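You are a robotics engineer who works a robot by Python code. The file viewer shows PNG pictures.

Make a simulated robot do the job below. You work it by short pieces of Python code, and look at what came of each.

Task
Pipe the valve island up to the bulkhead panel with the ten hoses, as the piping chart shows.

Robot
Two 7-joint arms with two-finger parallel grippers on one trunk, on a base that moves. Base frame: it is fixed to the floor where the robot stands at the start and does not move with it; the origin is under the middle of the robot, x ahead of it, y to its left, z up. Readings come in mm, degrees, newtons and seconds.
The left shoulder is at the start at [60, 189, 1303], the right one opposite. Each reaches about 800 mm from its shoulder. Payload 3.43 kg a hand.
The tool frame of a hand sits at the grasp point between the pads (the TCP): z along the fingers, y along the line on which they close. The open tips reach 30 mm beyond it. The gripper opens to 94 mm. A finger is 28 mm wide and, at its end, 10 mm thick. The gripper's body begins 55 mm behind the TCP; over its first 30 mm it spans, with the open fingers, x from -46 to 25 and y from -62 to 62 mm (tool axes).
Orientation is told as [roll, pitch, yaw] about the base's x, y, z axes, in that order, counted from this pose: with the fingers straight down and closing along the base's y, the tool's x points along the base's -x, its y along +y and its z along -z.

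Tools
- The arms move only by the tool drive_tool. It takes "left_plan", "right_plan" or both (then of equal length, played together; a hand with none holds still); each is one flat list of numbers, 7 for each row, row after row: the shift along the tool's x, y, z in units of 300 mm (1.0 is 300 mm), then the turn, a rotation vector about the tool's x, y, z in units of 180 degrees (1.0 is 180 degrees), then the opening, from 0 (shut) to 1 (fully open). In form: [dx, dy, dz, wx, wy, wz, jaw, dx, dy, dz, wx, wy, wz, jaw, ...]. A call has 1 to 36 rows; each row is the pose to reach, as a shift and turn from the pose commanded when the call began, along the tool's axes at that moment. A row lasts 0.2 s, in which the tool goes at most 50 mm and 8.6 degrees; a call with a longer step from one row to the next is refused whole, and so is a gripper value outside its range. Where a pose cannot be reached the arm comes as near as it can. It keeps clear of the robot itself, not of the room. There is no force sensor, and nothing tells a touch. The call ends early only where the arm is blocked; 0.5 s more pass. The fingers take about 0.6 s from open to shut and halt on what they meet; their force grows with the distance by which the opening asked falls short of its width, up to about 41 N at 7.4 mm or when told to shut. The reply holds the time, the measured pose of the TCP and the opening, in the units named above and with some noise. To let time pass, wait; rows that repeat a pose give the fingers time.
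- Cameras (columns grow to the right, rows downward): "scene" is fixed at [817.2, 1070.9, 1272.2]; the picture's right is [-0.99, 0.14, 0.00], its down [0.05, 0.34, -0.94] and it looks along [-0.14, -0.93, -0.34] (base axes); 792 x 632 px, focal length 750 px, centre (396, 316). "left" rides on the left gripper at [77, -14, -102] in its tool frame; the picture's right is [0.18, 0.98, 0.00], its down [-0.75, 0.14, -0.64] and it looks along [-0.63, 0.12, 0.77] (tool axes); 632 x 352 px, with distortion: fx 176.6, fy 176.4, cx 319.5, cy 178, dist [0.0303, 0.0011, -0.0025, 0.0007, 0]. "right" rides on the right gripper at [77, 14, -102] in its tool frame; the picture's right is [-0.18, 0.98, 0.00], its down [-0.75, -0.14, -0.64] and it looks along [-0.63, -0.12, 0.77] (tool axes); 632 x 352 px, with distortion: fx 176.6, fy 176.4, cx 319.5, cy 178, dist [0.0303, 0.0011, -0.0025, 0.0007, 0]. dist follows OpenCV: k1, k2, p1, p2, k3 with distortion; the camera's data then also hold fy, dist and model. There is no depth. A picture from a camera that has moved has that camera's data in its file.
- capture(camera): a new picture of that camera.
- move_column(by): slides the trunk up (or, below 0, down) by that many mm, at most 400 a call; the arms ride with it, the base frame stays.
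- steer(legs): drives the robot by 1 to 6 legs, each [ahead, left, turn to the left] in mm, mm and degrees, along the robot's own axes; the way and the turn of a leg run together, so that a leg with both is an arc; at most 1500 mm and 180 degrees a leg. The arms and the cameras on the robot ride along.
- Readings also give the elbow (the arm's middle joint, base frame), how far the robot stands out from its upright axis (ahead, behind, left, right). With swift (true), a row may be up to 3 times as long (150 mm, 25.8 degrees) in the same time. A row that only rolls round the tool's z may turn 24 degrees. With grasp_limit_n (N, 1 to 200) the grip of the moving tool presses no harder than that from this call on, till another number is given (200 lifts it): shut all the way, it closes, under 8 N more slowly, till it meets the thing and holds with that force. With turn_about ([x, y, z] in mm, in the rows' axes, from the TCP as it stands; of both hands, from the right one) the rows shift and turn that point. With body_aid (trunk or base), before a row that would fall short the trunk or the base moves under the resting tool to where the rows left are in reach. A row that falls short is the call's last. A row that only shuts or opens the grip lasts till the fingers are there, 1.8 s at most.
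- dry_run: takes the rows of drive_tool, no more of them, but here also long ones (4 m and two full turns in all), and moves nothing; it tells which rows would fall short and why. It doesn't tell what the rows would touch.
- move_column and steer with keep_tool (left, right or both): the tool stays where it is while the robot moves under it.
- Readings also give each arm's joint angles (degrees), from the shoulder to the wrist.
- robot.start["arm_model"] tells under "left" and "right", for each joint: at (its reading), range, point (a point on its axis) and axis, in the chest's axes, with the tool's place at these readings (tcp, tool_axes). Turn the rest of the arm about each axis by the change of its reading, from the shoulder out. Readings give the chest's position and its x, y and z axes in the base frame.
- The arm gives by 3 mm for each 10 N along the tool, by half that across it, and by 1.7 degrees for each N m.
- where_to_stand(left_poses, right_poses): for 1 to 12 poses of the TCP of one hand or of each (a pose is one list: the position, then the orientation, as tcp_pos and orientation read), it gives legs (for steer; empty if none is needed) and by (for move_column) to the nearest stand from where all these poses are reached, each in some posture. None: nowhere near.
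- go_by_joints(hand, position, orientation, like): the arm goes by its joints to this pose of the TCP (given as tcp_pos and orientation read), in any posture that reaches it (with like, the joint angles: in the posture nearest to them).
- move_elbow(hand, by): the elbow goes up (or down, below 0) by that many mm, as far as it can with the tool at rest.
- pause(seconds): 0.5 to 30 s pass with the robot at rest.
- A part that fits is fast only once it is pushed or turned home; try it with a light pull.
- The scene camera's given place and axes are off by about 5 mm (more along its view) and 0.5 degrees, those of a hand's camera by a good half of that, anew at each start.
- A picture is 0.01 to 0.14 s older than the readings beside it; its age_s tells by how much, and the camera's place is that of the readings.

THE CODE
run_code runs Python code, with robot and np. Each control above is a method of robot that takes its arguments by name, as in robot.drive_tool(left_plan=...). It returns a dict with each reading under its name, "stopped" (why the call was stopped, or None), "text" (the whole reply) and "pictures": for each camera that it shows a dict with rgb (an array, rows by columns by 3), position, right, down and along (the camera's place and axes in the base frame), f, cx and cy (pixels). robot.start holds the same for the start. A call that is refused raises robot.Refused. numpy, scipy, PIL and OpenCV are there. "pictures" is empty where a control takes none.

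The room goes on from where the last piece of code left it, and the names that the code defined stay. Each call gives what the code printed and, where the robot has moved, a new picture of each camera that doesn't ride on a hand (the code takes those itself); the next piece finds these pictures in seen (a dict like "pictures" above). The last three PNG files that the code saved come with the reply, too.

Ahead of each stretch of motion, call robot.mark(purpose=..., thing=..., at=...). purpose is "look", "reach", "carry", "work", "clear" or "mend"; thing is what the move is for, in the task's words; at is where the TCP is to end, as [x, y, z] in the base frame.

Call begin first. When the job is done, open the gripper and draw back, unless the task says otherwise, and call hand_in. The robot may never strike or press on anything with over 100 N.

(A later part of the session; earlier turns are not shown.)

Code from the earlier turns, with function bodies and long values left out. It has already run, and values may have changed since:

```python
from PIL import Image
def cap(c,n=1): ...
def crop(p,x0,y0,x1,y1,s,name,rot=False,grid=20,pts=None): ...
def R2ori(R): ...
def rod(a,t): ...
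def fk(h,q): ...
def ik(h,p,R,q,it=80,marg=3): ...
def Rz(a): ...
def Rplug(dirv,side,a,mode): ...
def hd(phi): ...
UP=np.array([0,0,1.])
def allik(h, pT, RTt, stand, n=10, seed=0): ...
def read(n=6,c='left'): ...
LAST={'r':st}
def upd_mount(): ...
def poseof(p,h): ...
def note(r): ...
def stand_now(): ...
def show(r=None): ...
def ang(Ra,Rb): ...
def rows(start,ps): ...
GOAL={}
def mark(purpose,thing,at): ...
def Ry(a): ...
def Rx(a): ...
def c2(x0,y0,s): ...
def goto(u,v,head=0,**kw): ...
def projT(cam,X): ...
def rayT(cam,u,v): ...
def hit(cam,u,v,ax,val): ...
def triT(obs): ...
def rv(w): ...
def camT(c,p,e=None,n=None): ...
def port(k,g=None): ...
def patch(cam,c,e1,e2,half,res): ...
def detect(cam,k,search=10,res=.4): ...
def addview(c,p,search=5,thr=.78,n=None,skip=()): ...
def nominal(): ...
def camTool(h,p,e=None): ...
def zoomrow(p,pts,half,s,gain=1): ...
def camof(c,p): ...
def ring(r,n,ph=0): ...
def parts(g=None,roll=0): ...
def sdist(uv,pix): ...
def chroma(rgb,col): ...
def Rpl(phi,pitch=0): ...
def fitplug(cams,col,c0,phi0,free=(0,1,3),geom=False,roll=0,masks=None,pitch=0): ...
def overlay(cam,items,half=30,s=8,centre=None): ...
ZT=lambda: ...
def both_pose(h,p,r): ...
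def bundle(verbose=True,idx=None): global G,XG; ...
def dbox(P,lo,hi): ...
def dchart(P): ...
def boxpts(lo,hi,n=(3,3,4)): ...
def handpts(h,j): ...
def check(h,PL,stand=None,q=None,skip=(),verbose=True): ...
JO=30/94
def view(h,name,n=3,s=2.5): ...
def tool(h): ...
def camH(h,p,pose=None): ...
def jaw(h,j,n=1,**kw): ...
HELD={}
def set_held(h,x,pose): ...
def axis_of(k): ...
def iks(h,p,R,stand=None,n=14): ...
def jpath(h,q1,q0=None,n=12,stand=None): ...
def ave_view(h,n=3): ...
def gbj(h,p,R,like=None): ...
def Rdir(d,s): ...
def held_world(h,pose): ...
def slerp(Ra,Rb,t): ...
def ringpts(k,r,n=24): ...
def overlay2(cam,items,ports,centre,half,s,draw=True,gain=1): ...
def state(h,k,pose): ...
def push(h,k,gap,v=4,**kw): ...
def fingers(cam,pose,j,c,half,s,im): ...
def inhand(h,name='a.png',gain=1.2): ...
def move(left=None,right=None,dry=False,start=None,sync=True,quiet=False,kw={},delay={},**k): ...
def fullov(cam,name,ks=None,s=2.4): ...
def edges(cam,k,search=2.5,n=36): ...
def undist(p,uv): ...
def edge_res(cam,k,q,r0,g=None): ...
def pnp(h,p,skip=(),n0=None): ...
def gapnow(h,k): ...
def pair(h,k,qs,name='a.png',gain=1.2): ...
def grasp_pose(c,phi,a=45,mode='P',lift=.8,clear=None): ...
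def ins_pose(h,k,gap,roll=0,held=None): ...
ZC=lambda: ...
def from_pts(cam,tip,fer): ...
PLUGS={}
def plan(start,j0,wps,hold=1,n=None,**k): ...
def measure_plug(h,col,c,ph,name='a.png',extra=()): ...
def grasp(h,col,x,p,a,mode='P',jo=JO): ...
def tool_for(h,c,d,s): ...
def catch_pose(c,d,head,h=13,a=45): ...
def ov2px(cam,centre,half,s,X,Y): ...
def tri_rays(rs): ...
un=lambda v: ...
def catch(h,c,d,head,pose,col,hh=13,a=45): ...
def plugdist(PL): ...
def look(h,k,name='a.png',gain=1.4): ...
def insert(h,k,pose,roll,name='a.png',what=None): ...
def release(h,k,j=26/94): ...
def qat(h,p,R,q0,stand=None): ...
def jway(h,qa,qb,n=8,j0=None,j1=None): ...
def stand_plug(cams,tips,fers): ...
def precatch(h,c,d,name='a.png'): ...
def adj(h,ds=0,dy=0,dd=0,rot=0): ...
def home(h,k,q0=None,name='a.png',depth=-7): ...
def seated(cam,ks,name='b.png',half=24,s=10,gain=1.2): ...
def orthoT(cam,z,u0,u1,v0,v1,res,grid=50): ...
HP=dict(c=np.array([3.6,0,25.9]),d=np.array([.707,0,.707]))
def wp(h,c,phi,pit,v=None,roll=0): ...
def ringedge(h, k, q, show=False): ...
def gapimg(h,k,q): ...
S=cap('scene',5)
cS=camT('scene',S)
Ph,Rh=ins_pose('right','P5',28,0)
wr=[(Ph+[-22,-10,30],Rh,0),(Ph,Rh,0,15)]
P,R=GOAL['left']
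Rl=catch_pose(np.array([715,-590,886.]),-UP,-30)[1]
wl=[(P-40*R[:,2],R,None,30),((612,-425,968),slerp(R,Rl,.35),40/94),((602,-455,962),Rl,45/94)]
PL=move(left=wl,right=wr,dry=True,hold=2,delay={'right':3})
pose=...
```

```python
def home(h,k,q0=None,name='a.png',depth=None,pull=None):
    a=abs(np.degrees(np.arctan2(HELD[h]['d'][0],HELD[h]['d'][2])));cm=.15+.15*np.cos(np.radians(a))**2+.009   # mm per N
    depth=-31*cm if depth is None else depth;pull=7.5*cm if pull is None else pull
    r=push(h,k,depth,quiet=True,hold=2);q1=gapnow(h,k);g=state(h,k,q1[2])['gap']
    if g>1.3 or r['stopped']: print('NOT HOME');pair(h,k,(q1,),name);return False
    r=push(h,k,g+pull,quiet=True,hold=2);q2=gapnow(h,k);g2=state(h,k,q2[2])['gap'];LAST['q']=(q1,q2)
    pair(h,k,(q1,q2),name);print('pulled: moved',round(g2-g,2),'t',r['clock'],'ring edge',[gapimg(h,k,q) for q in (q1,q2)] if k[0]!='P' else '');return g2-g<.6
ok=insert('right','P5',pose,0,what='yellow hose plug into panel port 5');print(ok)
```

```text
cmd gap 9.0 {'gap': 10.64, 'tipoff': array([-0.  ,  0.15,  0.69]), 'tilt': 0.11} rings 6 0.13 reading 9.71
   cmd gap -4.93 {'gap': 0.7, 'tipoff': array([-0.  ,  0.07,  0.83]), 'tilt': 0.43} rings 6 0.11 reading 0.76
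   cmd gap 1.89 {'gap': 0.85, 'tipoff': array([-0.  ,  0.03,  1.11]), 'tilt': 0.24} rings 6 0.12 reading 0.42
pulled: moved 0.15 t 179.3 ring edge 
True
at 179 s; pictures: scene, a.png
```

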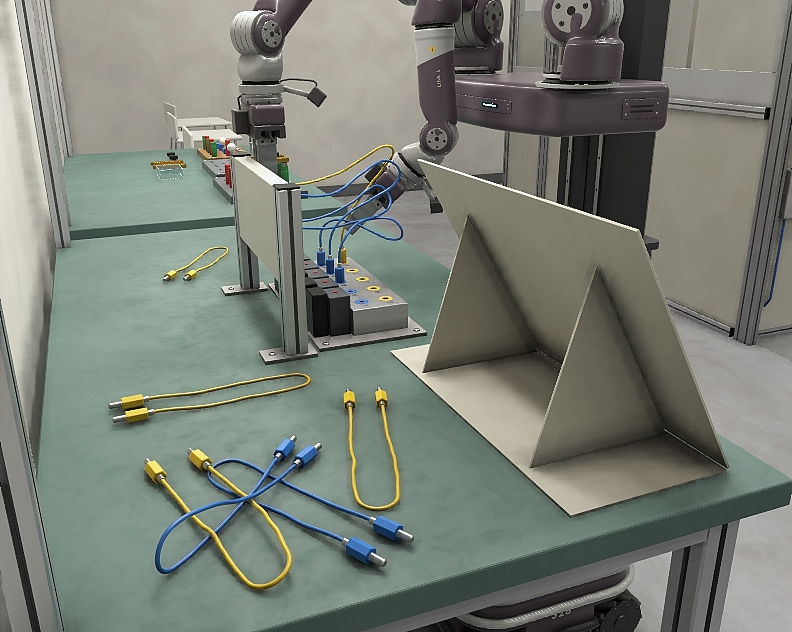

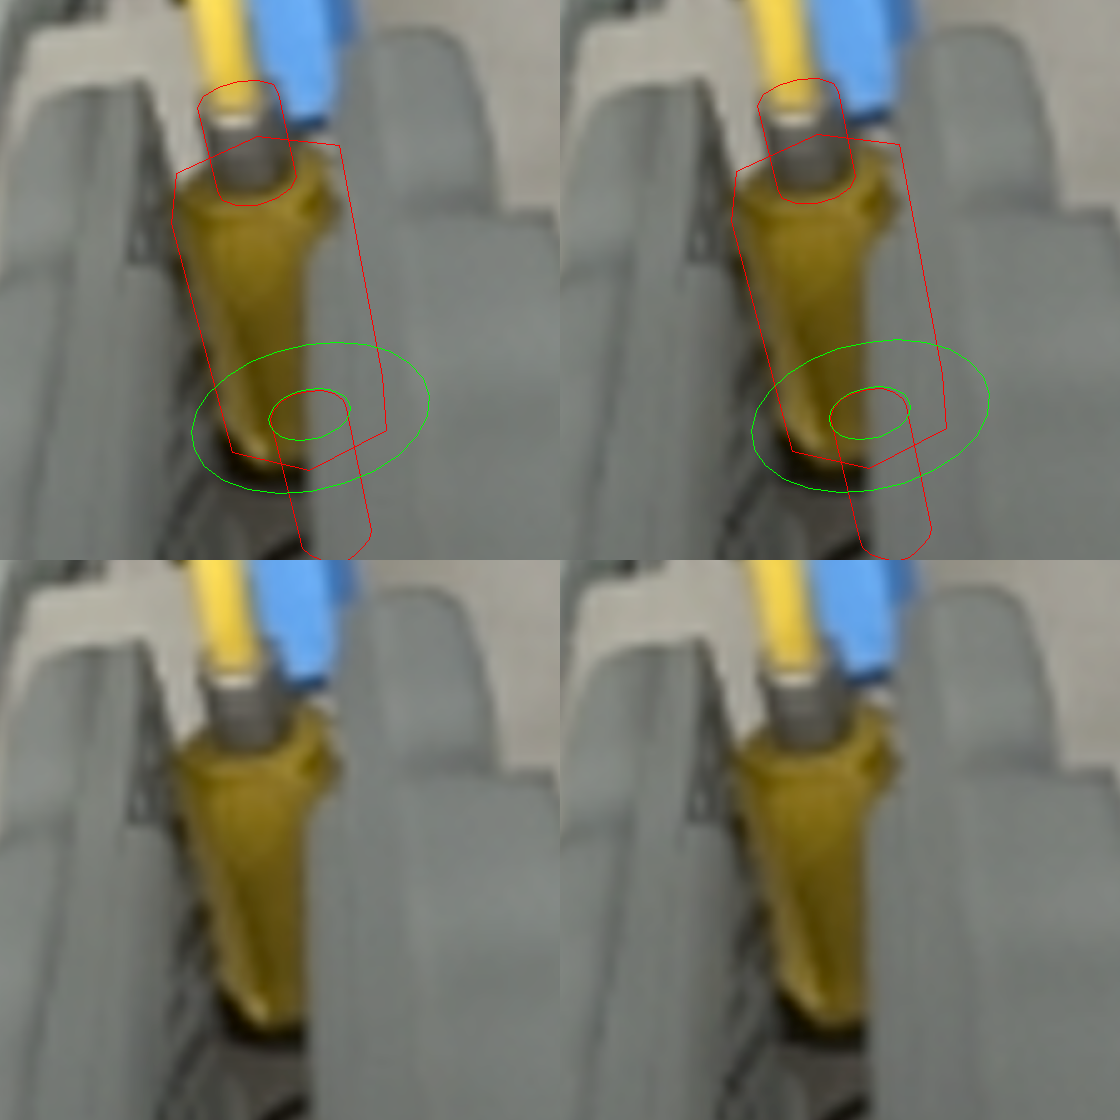

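```python
pL=ave_view('left',4);cL,poseL,info=pnp('left',pL);print(info)
fullov(cL,'b.png');seated(cL,['B5','A5','A4','P5'],'a.png',half=30,s=7)
c4,ph4=np.array([913.,-508,ZC()]),62
for a in (45,55):
    pg,Rg=grasp_pose(c4,ph4,a,'P')
    for st in (stand_now(),(260,-385,0,1240),(300,-385,0,1305),(300,-385,0,1260)): print(a,st,iks('right',pg,Rg,st))
```

```text
({'B4': 28, 'P2': 20, 'P4': 19, 'P7': 24, 'P8': 24}, 0.13, array([ 0.35, -0.29, -0.14, -0.05,  0.06, -0.08,  0.21, -0.24]))
45 (np.float64(260.37921425682754), np.float64(-384.7187606330071), -0.10000000000000142, 1309.0) [[9, 108, -6, 29, 61, 50, 67], [9, 107, -2, 27, -120, -50, -112]]
45 (260, -385, 0, 1240) [[9, 87, 3, 48, 66, 47, 59], [9, 85, 9, 45, -115, -47, -120]]
45 (300, -385, 0, 1305) [[10, 90, 9, 49, 75, 44, 46], [10, 88, 15, 44, -107, -44, -132]]
45 (300, -385, 0, 1260) [[10, 80, 11, 58, 76, 44, 45], [10, 78, 17, 53, -105, -44, -134]]
55 (np.float64(260.37921425682754), np.float64(-384.7187606330071), -0.10000000000000142, 1309.0) [[6, 105, -6, 31, 48, 46, 79], [6, 104, -3, 29, -133, -46, -101]]
55 (260, -385, 0, 1240) [[6, 85, 2, 49, 52, 43, 74], [6, 84, 5, 46, -129, -43, -106]]
55 (300, -385, 0, 1305) [[6, 87, 7, 52, 62, 37, 59], [6, 85, 12, 48, -119, -37, -120]]
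55 (300, -385, 0, 1260) [[6, 78, 9, 59, 63, 37, 59], [6, 76, 14, 56, -118, -37, -120]]
at 179 s; pictures: b.png, a.png
```

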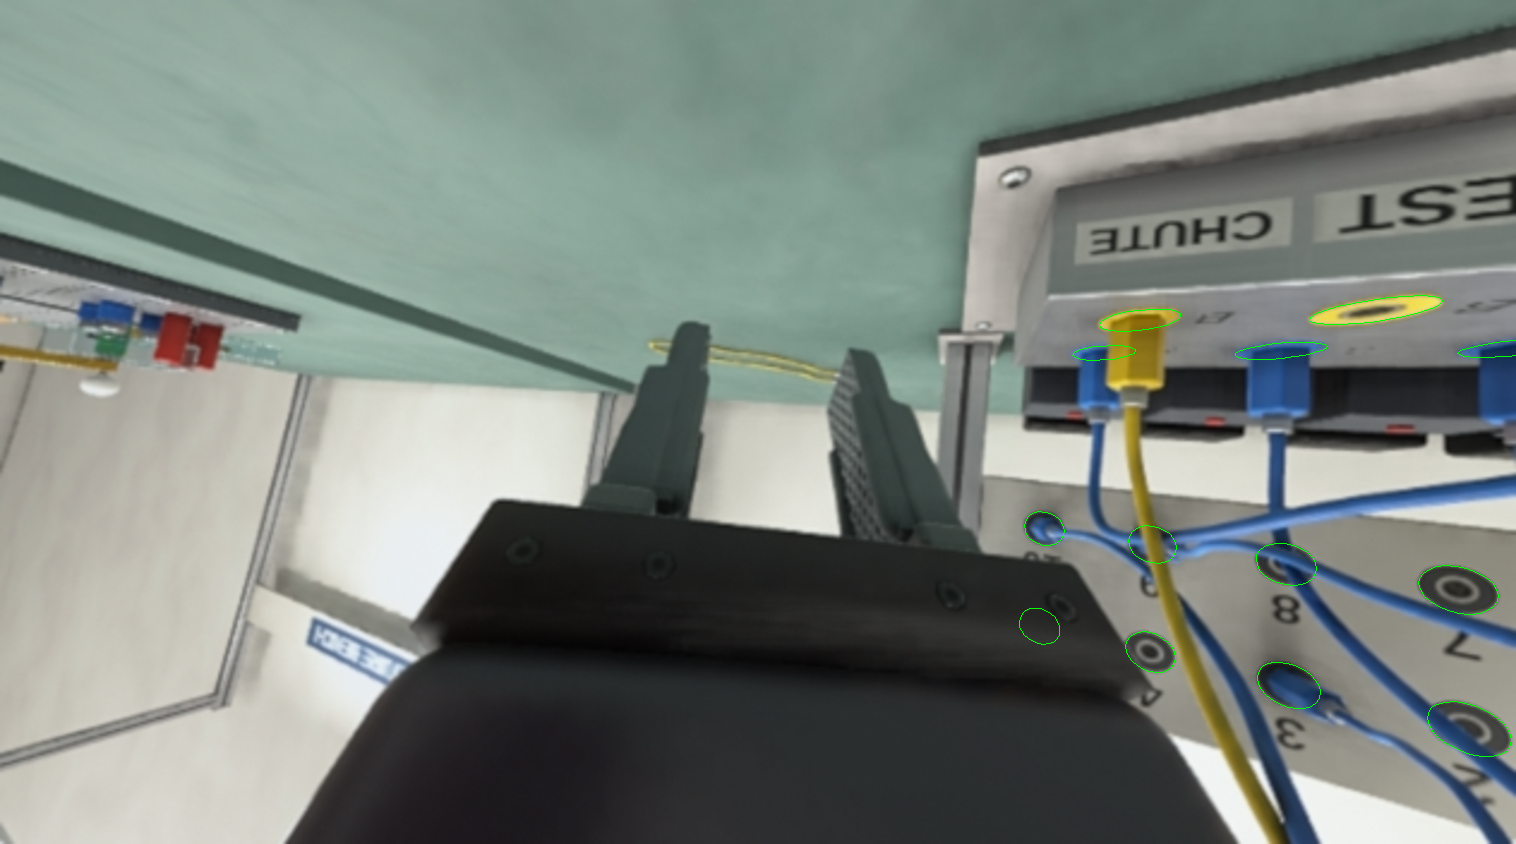

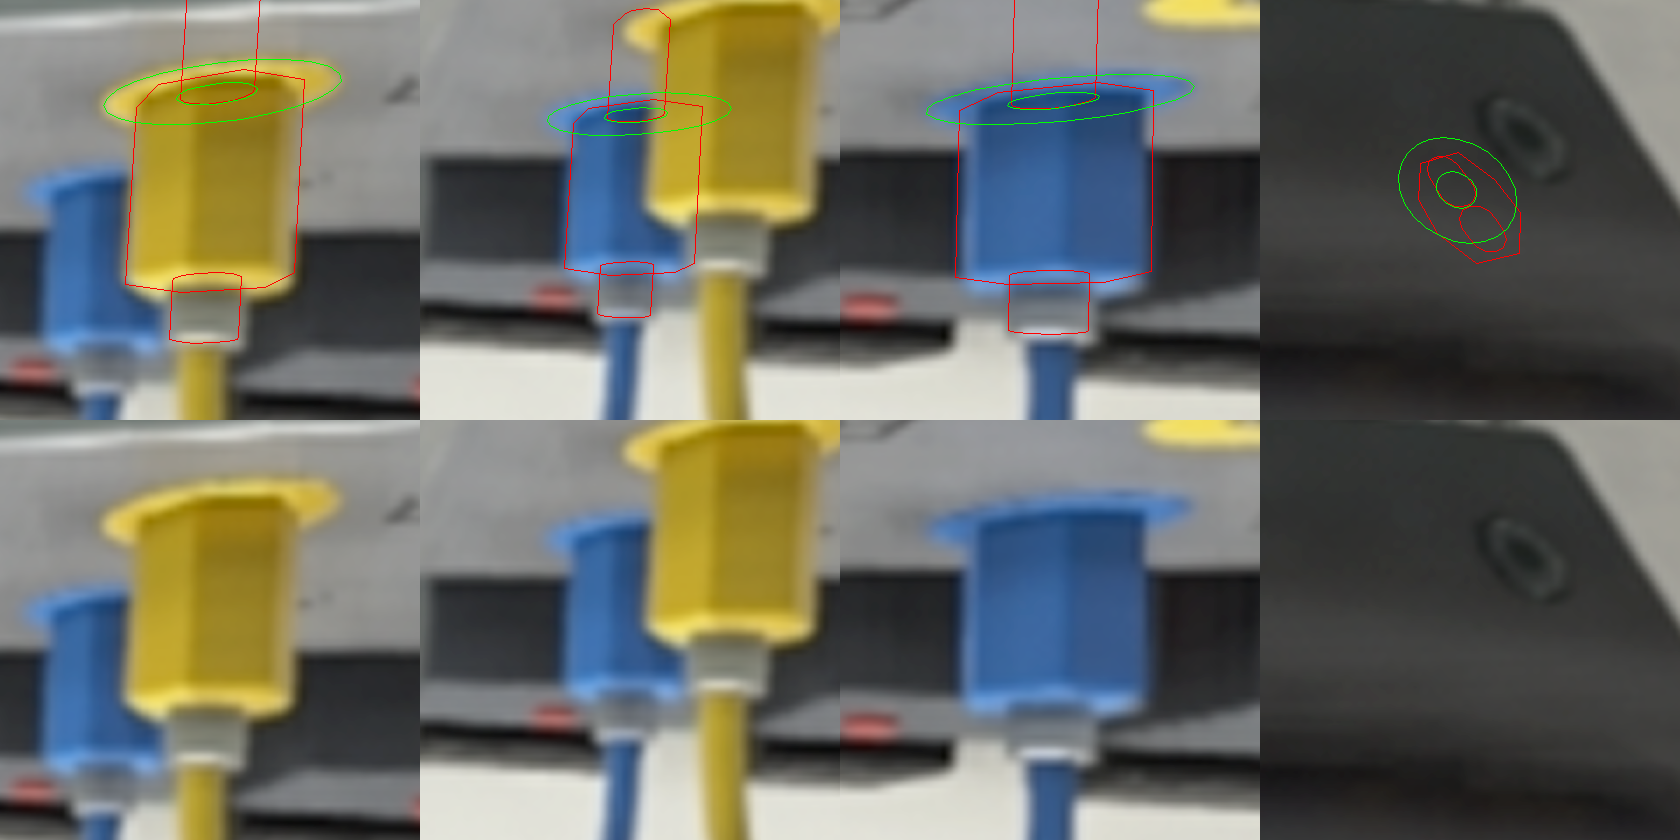

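```python
pg,Rg=grasp_pose(c4,ph4,50,'P');HR=dict(c=Rg.T@(c4-pg),d=Rg.T@hd(ph4))
for st in [(177,-238,0,1305),(177,-180,0,1305),(200,-140,0,1305)]:
    print(st)
    for k in ('P7','P4'):
        for rl in (-20,-10,0,10,25): print('  ',k,rl,iks('right',*ins_pose('right',k,0,rl,HR),st))
    for k in ('B4','B3'):
        for hdg in (-40,-25): print('  ',k,hdg,iks('left',*ins_pose('left',k,0,-hdg,HP),st))
```

```text
(177, -238, 0, 1305)
   P7 -20 [[-35, 64, 27, 48, 108, -38, 86], [-35, 59, 43, 31, -66, 40, -102]]
   P7 -10 [[-32, 51, 55, 27, 117, -30, 80], [-32, 69, 4, 73, -88, 27, -72]]
   P7 0 [[-29, 47, 74, 5, 133, -25, 67], [-29, 56, 29, 61, 82, -18, 121], [-29, 63, 13, 73, -106, 19, -50]]
   P7 10 [[-26, 55, 28, 67, -137, 13, -16], [-26, 47, 47, 50, 63, -10, 143], [-26, 43, 80, 5, 143, -15, 61]]
   P7 25 [[-20, 41, 84, 5, -125, -6, -23], [-20, 62, 12, 82, -13, -23, -137], [-20, 41, 84, 5, 55, 6, 157], [-20, 40, 77, 19, 110, 5, 101], [-20, 47, 48, 54, 161, 16, 50]]
   P4 -20 [[-24, 36, 54, 50, 102, -31, 84], [-24, 68, -18, 101, -98, 30, -73]]
   P4 -10 [[-21, 26, 77, 28, 120, -24, 68], [-21, 52, 10, 89, 71, -22, 121], [-21, 52, 10, 89, -109, 22, -59]]
   P4 0 [[-17, 22, 87, 19, 141, -17, 51], [-17, 37, 38, 72, 59, -12, 134], [-17, 39, 33, 76, -125, 13, -41]]
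   P4 10 [[-13, 25, 65, 50, -161, 2, -3], [-13, 47, 16, 91, 2, -15, -166], [-13, 24, 68, 48, 37, -1, 159], [-13, 24, 70, 46, 120, -1, 76], [-13, 24, 69, 47, -111, 0, -54]]
   P4 25 [[-7, 20, 92, 18, -110, -15, -47], [-7, 50, 14, 93, -36, -25, -125], [-7, 20, 87, 26, 80, 15, 122], [-7, 61, -8, 106, 146, 27, 52]]
   B4 -40 [[-26, 38, 79, 43, -22, -27, 10], [-26, 37, 85, 37, 155, 24, -167]]
   B4 -25 [[-33, 51, 49, 73, 9, -38, -2]]
   B3 -40 [[-17, 34, 86, 42, -34, -29, 14], [-17, 34, 86, 42, 146, 29, -166]]
   B3 -25 [[-25, 42, 64, 67, 0, -38, 0]]
(177, -180, 0, 1305)
   P7 -20 [[-30, 50, 52, 37, 105, -34, 85], [-30, 82, -22, 91, -93, 33, -74]]
   P7 -10 [[-26, 43, 75, 13, 120, -28, 71], [-26, 63, 10, 79, 74, -24, 122], [-26, 60, 17, 75, -104, 24, -60]]
   P7 0 [[-23, 39, 84, 5, 133, -19, 62], [-23, 47, 42, 60, 66, -15, 132], [-23, 52, 31, 69, -122, 17, -39]]
   P7 10 [[-19, 46, 41, 64, -160, 13, 0], [-19, 38, 64, 41, 47, -6, 154], [-19, 36, 75, 27, 107, -5, 93]]
   P7 25 [[-13, 37, 90, 6, -103, -10, -50], [-13, 60, 15, 86, -23, -27, -133], [-13, 37, 90, 5, 75, 11, 131], [-13, 54, 28, 77, 155, 25, 48]]
   P4 -20 [[-17, 25, 74, 36, 105, -27, 74], [-17, 68, -21, 108, -112, 28, -64]]
   P4 -10 [[-14, 20, 89, 21, 127, -20, 55], [-14, 38, 35, 77, 63, -18, 122], [-14, 45, 21, 87, -124, 19, -51]]
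   P4 0 [[-9, 18, 89, 23, 151, -12, 35], [-9, 29, 51, 66, 44, -8, 143], [-9, 22, 69, 49, 95, -6, 91], [-9, 27, 56, 61, -128, 7, -45], [-9, 18, 88, 25, -30, 11, -143]]
   P4 10 [[-5, 17, 92, 21, -154, -11, -16], [-5, 45, 18, 92, -17, -17, -154], [-5, 17, 90, 25, 30, 9, 160], [-5, 26, 60, 59, 137, 7, 53], [-5, 20, 74, 44, -96, -5, -74], [-5, 20, 74, 44, 83, 5, 107]]
   P4 25 [[1, 20, 88, 26, -101, -20, -63], [1, 49, 15, 93, -47, -28, -121], [1, 21, 79, 38, 91, 20, 104]]
   B4 -40 [[-34, 47, 64, 51, -10, -26, 4], [-34, 41, 90, 16, 161, 13, -166]]
   B4 -25 [[-40, 59, 35, 75, 19, -35, -5], [-40, 43, 78, 33, -148, 21, 161]]
   B3 -40 [[-26, 39, 77, 45, -21, -27, 9], [-27, 37, 85, 36, 156, 23, -167]]
   B3 -25 [[-33, 52, 47, 74, 10, -38, -2], [-33, 35, 92, 27, -161, 20, 168]]
(200, -140, 0, 1305)
   P7 -20 [[-26, 37, 76, 24, 105, -32, 82], [-26, 37, 74, 28, -77, 32, -96]]
   P7 -10 [[-23, 32, 78, 30, 100, -22, 91], [-23, 48, 34, 74, -117, 24, -49]]
   P7 0 [[-19, 28, 90, 18, 114, -13, 80], [-19, 35, 59, 56, 53, -15, 142], [-19, 38, 53, 62, -133, 16, -32]]
   P7 10 [[-14, 28, 80, 36, -161, 5, -2], [-14, 54, 17, 91, 4, -24, -166], [-14, 27, 84, 30, 30, -3, 167], [-14, 26, 90, 23, 98, -1, 99]]
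   P7 25 [[-8, 55, 19, 92, -26, -33, -135], [-8, 27, 92, 21, 108, 14, 94]]
   P4 -20 [[-13, 16, 84, 38, 99, -24, 78], [-13, 57, -4, 109, -128, 30, -51]]
   P4 -10 [[-9, 11, 91, 32, 115, -14, 65], [-9, 28, 48, 76, 50, -17, 132], [-9, 12, 89, 35, -70, 14, -111], [-9, 27, 50, 75, -129, 17, -49]]
   P4 0 [[-4, 10, 92, 33, 157, -6, 26], [-4, 10, 92, 33, -23, 6, -155], [-4, 16, 72, 56, 29, -5, 154], [-4, 14, 78, 50, -124, 3, -54]]
   P4 10 [[1, 10, 92, 33, -118, -9, -56], [1, 42, 20, 97, -24, -21, -152], [1, 10, 92, 33, 61, 9, 125], [1, 25, 54, 72, 144, 14, 41]]
   P4 25 [[7, 16, 84, 41, -88, -24, -81], [7, 17, 79, 46, 96, 24, 94]]
   B4 -40 [[-41, 50, 56, 56, 2, -27, -1]]
   B4 -25 [[-47, 62, 29, 76, 28, -34, -8], [-47, 48, 65, 44, -140, 25, 159]]
   B3 -40 [[-34, 42, 69, 54, -8, -30, 3]]
   B3 -25 [[-41, 55, 40, 78, 19, -38, -3], [-41, 38, 85, 34, -150, 23, 163]]
at 179 s; pictures: none, as the robot has not moved
```

```python
P,R=GOAL['right'];mark('clear','yellow hose plug in panel port 5',P+[-10,0,50]);release('right','P5')
p=ave_view('right');cam,pose,info=pnp('right',p);seated(cam,['P5','P3'],'a.png',half=36,s=8)
P,R=GOAL['right'];pg,Rg=grasp_pose(c4,ph4,50,'P')
wr=[(P+[-8,0,40],R,None,25),((785,-430,1115),slerp(R,Rg,.2),JO),((850,-530,1030),slerp(R,Rg,.7),JO),(pg+[0,0,45],Rg,JO)]
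PL=move(right=wr+[(pg,Rg,JO)],dry=True);qs=check('right',PL['right']);print(qs[::2].round())
```

```text
right released 26.6 None
22 rows: every row is in reach
right ik worst 0.2 end q [  7 108 -11  34  55  47  72] near: [(('fing', 'postR'), 0, 6), (('fing', 'table'), 0, 20), (('fing', 'panel'), 1, 0)]
[[-25.  66.  -8.  73.  -0.  50.  25.]
 [-24.  61.  -9.  77.   2.  51.  25.]
 [-17.  57.  -7.  83.   9.  49.  26.]
 [-10.  57.  -7.  84.  17.  48.  28.]
 [ -5.  61.  -6.  81.  24.  48.  32.]
 [ -0.  66.  -6.  77.  32.  49.  36.]
 [  4.  71.  -6.  73.  39.  49.  40.]
 [  7.  77.  -6.  68.  46.  48.  47.]
 [  7.  86.  -6.  60.  54.  46.  55.]
 [  7.  97.  -8.  48.  58.  45.  65.]
 [  7. 108. -11.  34.  55.  47.  72.]]
at 180 s; pictures: scene, a.png
```

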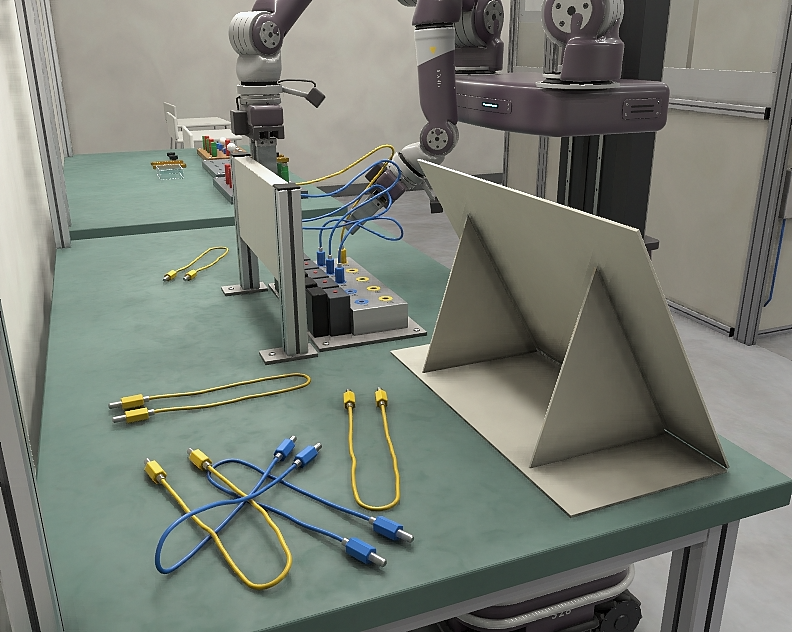

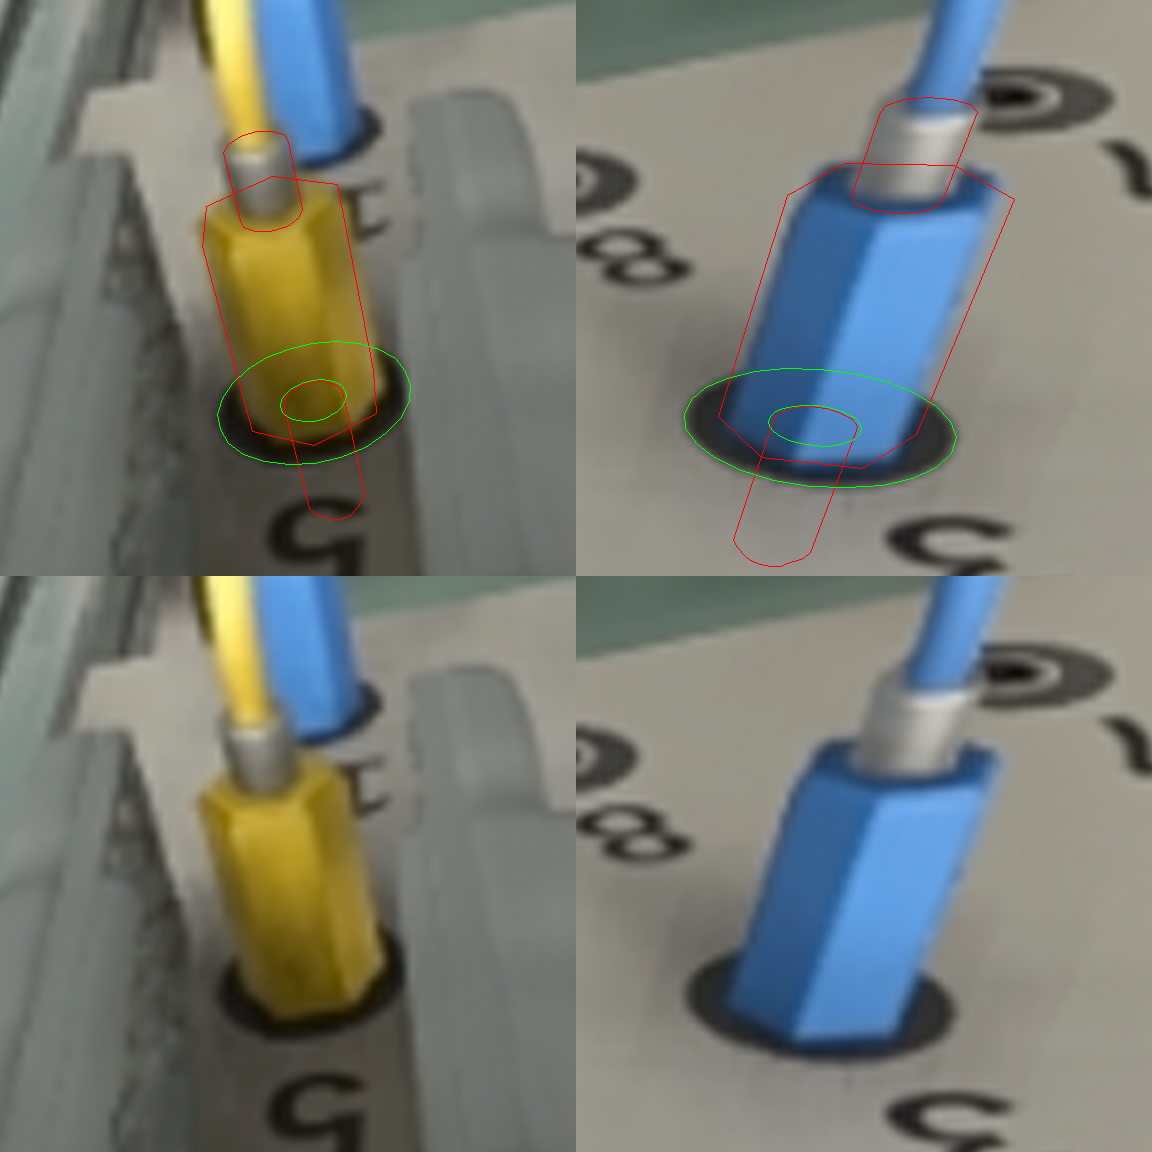

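```python
wr=[(P+[-12,0,42],R,None,25),((768,-455,1125),slerp(R,Rg,.2),JO),((838,-545,1040),slerp(R,Rg,.7),JO),(pg+[0,0,45],Rg,JO)]
PL=move(right=wr,dry=True);qs=check('right',PL['right'])
if PL['ok']:
    mark('reach','yellow hose plug on the bench',pg);move(right=wr,hold=2);print(stand_now())
    x,p=measure_plug('right','yellow',c4,ph4)
```

```text
21 rows: every row is in reach
right ik worst 0.2 end q [ 7 95 -8 50 60 44 66] near: [(('fing', 'panel'), 2, 0), (('fing', 'postR'), 6, 0)]
right t 185.5 rows 22 err [-0.91 -1.4   0.63] ang 0.19 w 30.2 q [ 7 91 -4 52 61 43 63]
(np.float64(260.2818963695499), np.float64(-384.6957556592883), -0.10000000000000142, 1307.7)
plug [ 914.14 -505.06  867.55   58.37] rms 0.131
at 186 s; pictures: scene, a.png
```

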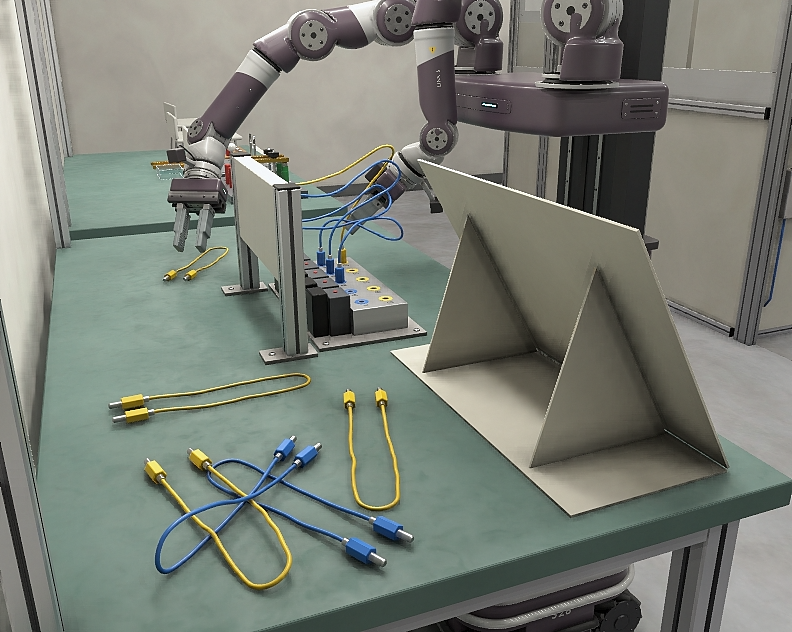

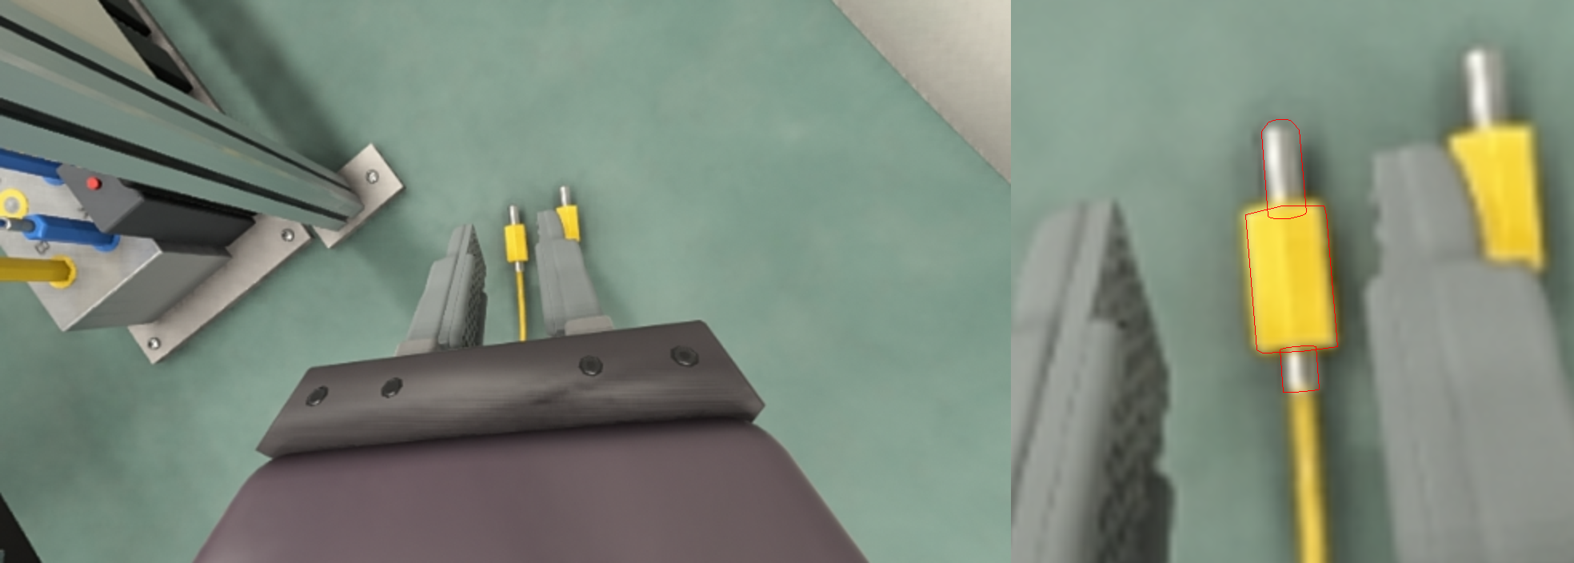

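```python
pg,Rg=grasp_pose(x,x[3],50,'P');PL=move(right=[(pg,Rg,JO)],dry=True)
if PL['ok']: ok=grasp('right','yellow',x,p,50,mode='P');print(ok,HELD['right'])
```

```text
4 rows: every row is in reach
right t 186.7 rows 5 err [-0.14  0.25 -0.57] ang 0.26 w 30.2 q [  6 100  -5  44  63  41  66]
plug now [ 913.25 -506.2   867.55   56.88] 0.141 in tool [-1.23  0.22 29.7 ]
right width 11.6 None
height offsets [np.float64(0.0), np.float64(-0.57), np.float64(-0.71)]
right holds at [-1.31  0.   29.84] angle 50.0
True {'c': array([-1.31,  0.  , 29.84]), 'd': array([0.77, 0.  , 0.64]), 'col': 'yellow'}
at 187 s; pictures: scene, a.png
```

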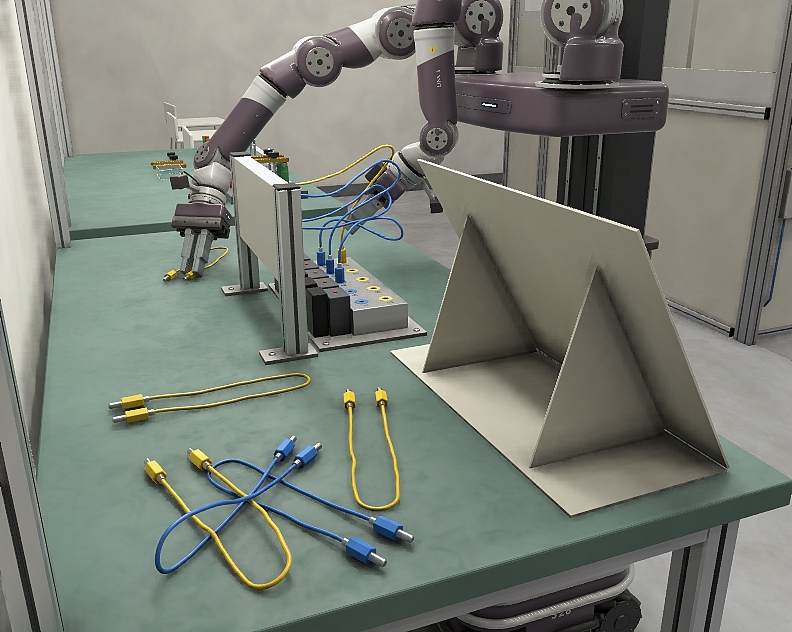

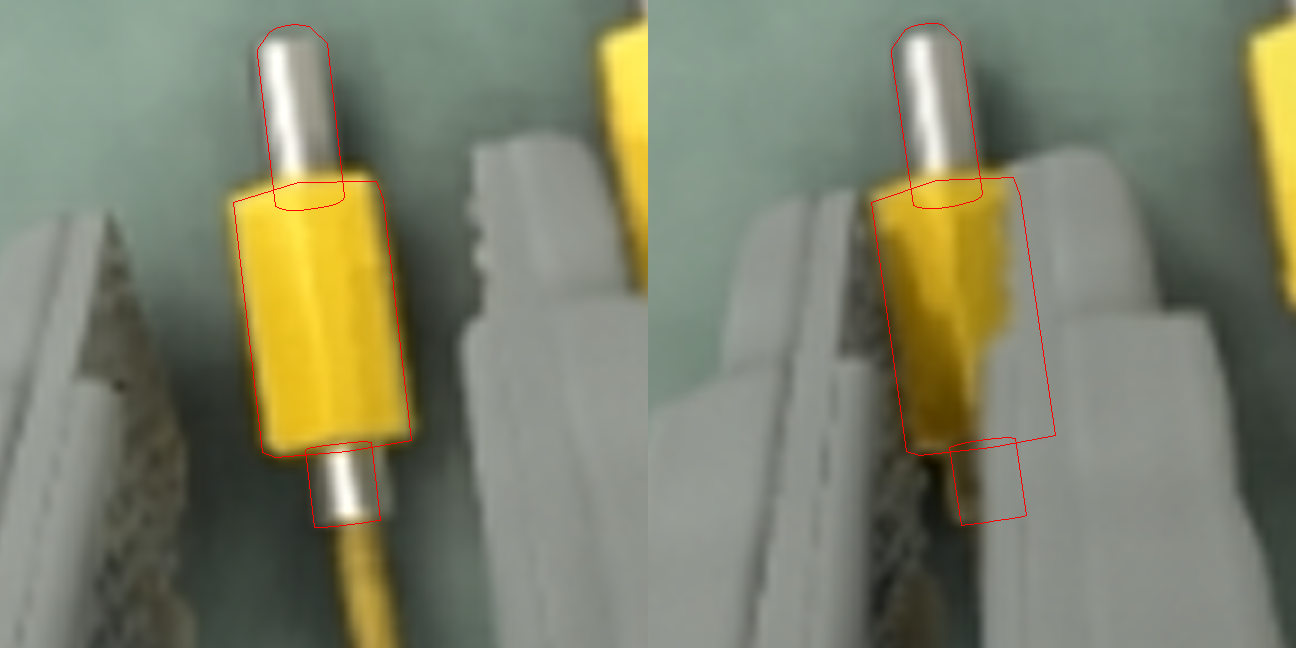

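```python
wr=[wp('right',(908,-513,912),57,0,25),wp('right',(860,-575,1050),45,0),wp('right',(785,-590,1200),32,5),wp('right',(745,-572,1273),22,8,20)]
PL=move(right=wr,dry=True,smooth=3);qs=check('right',PL['right']);print(qs[::2].round())
```

```text
18 rows: every row is in reach
right ik worst 0.2 end q [ 13   4   5 131  95  26  59] near: [(('fing', 'table'), 3, 0)]
[[  7. 101.  -6.  42.  61.  42.  68.]
 [  7.  90.  -2.  54.  67.  39.  61.]
 [ 10.  72.   4.  73.  76.  36.  52.]
 [ 13.  54.   7.  89.  83.  34.  48.]
 [ 15.  37.  10. 105.  89.  33.  45.]
 [ 17.  23.   9. 117.  92.  32.  48.]
 [ 16.  13.   8. 124.  94.  30.  52.]
 [ 14.   7.   6. 129.  95.  27.  57.]
 [ 13.   4.   5. 131.  95.  26.  59.]]
at 187 s; pictures: scene
```

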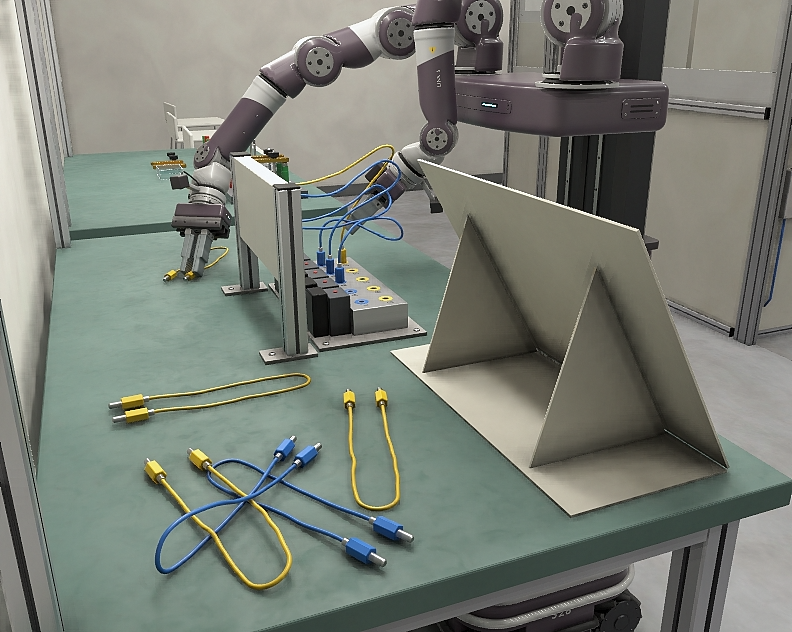

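```python
mark('carry','yellow hose',wr[-1][0]+[-90,147,0]);move(right=wr,smooth=3)
goto(168,-236,0);robot.pause(seconds=.5)
S=cap('scene',3);cS=camT('scene',S);L=ave_view('left');cL=camT('left',L)
crop(S,330,210,450,310,10,'a.png',grid=10);Image.fromarray(L['rgb']).resize((1580,880),Image.BICUBIC).save('b.png')
```

```text
right t 191.3 rows 18 err [-0.52  1.6  -0.25] ang 0.35 w 11.6 q [ 13   2   9 130  97  25  57]
t 194.8 stopped None stand [ 173.3 -238.     0.  1312.4]
  left [ 508.42 -308.56  961.9 ] z [ 0.61 -0.35 -0.71] x [-0.61  0.35 -0.71] w 44.8 q [-51  30  73  81  20 -49   2]
  right [ 632.84 -429.1  1294.7 ] z [ 0.69  0.28 -0.67] x [0.62 0.26 0.74] w 11.6 q [ 13   2   9 130  97  25  57]
at 197 s; pictures: scene, a.png, b.png
```

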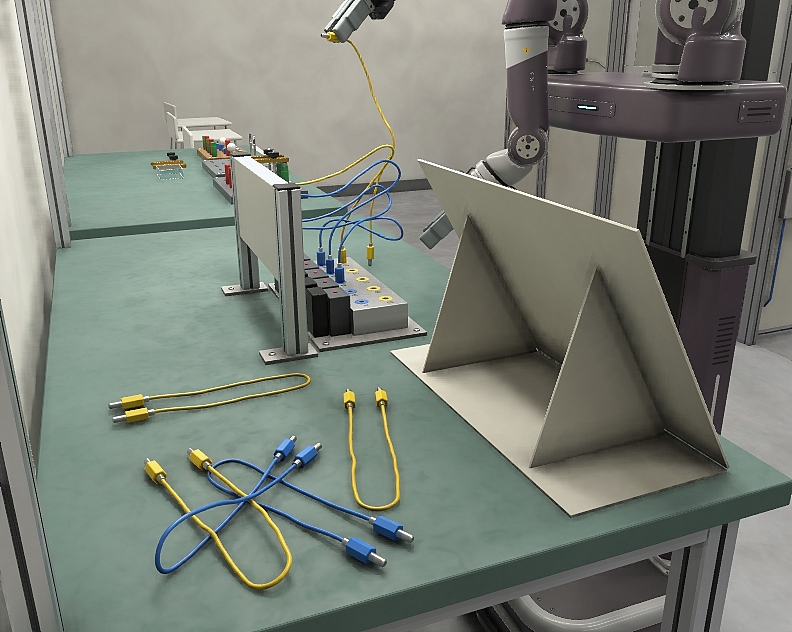

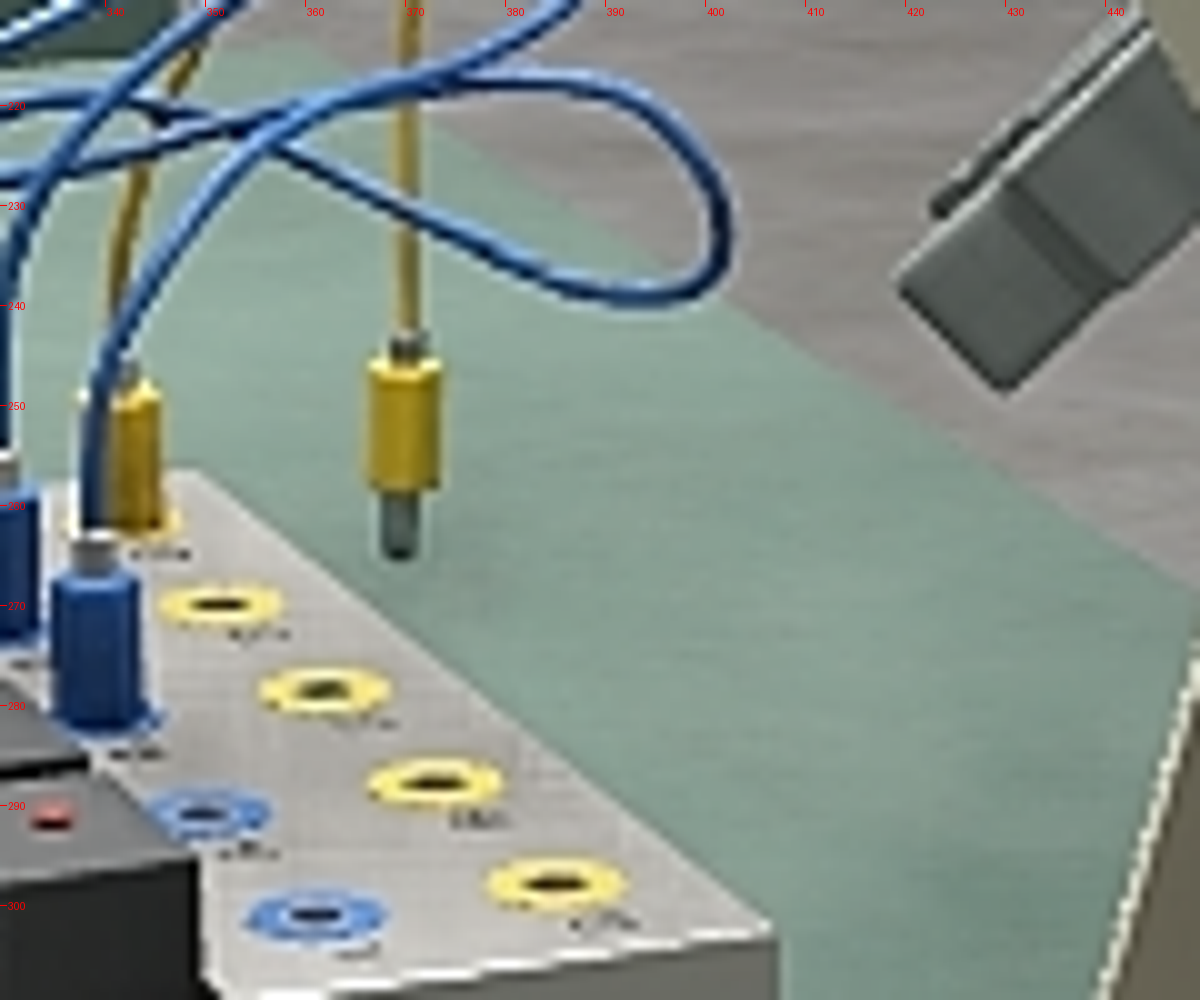

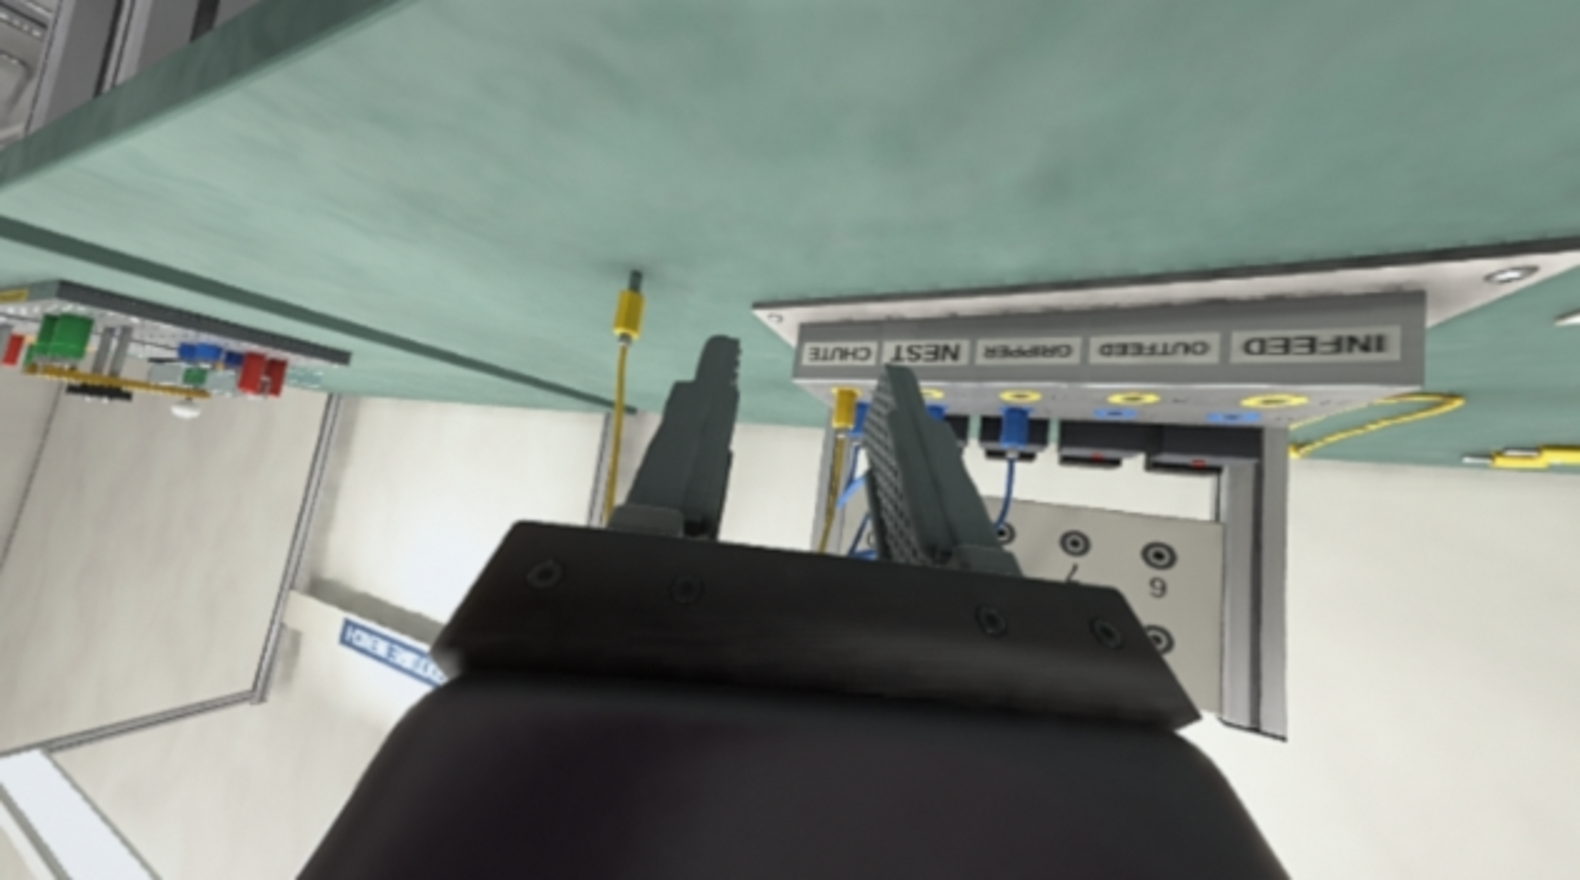

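```python
cb,db=stand_plug([cS,cL],[(369.4,264.8),(253.9,108.8)],[(370.0,243.6),(249.1,136.6)])
HC=-35;pc,Rk=catch_pose(cb,db,HC)
wl=[(pc-55*hd(HC)+[0,0,12],Rk,45/94)]
PL=move(left=wl+[(pc,Rk,.3)],dry=True);check('left',PL['left']);print(wl[0][0])
if PL['ok']:
    mark('reach','free plug of the yellow hose',pc);move(left=wl,hold=2)
    p,cam,pose,cS=precatch('left',cb,db)
```

```text
tip [ 583.31 -463.16  860.22] [0.0, 0.0] fer [ 581.83 -461.9   903.04] [0.5, 0.5] len 42.9 d [ 0.03 -0.03 -1.  ]
7 rows: every row is in reach
left ik worst 0.2 end q [-56  61  52  51  29 -33 -10] near: [(('fing', 'table'), 17, 5)]
[ 522.3  -420.19  919.29]
left t 199.7 rows 7 err [ 1.81 -2.25  0.49] ang 0.27 w 44.8 q [-59  51  60  61  28 -41  -5]
(0.12, array([-0.09,  0.44,  0.29, -0.04,  0.08,  0.09,  0.02, -0.26]))
at 200 s; pictures: scene, a.png
```

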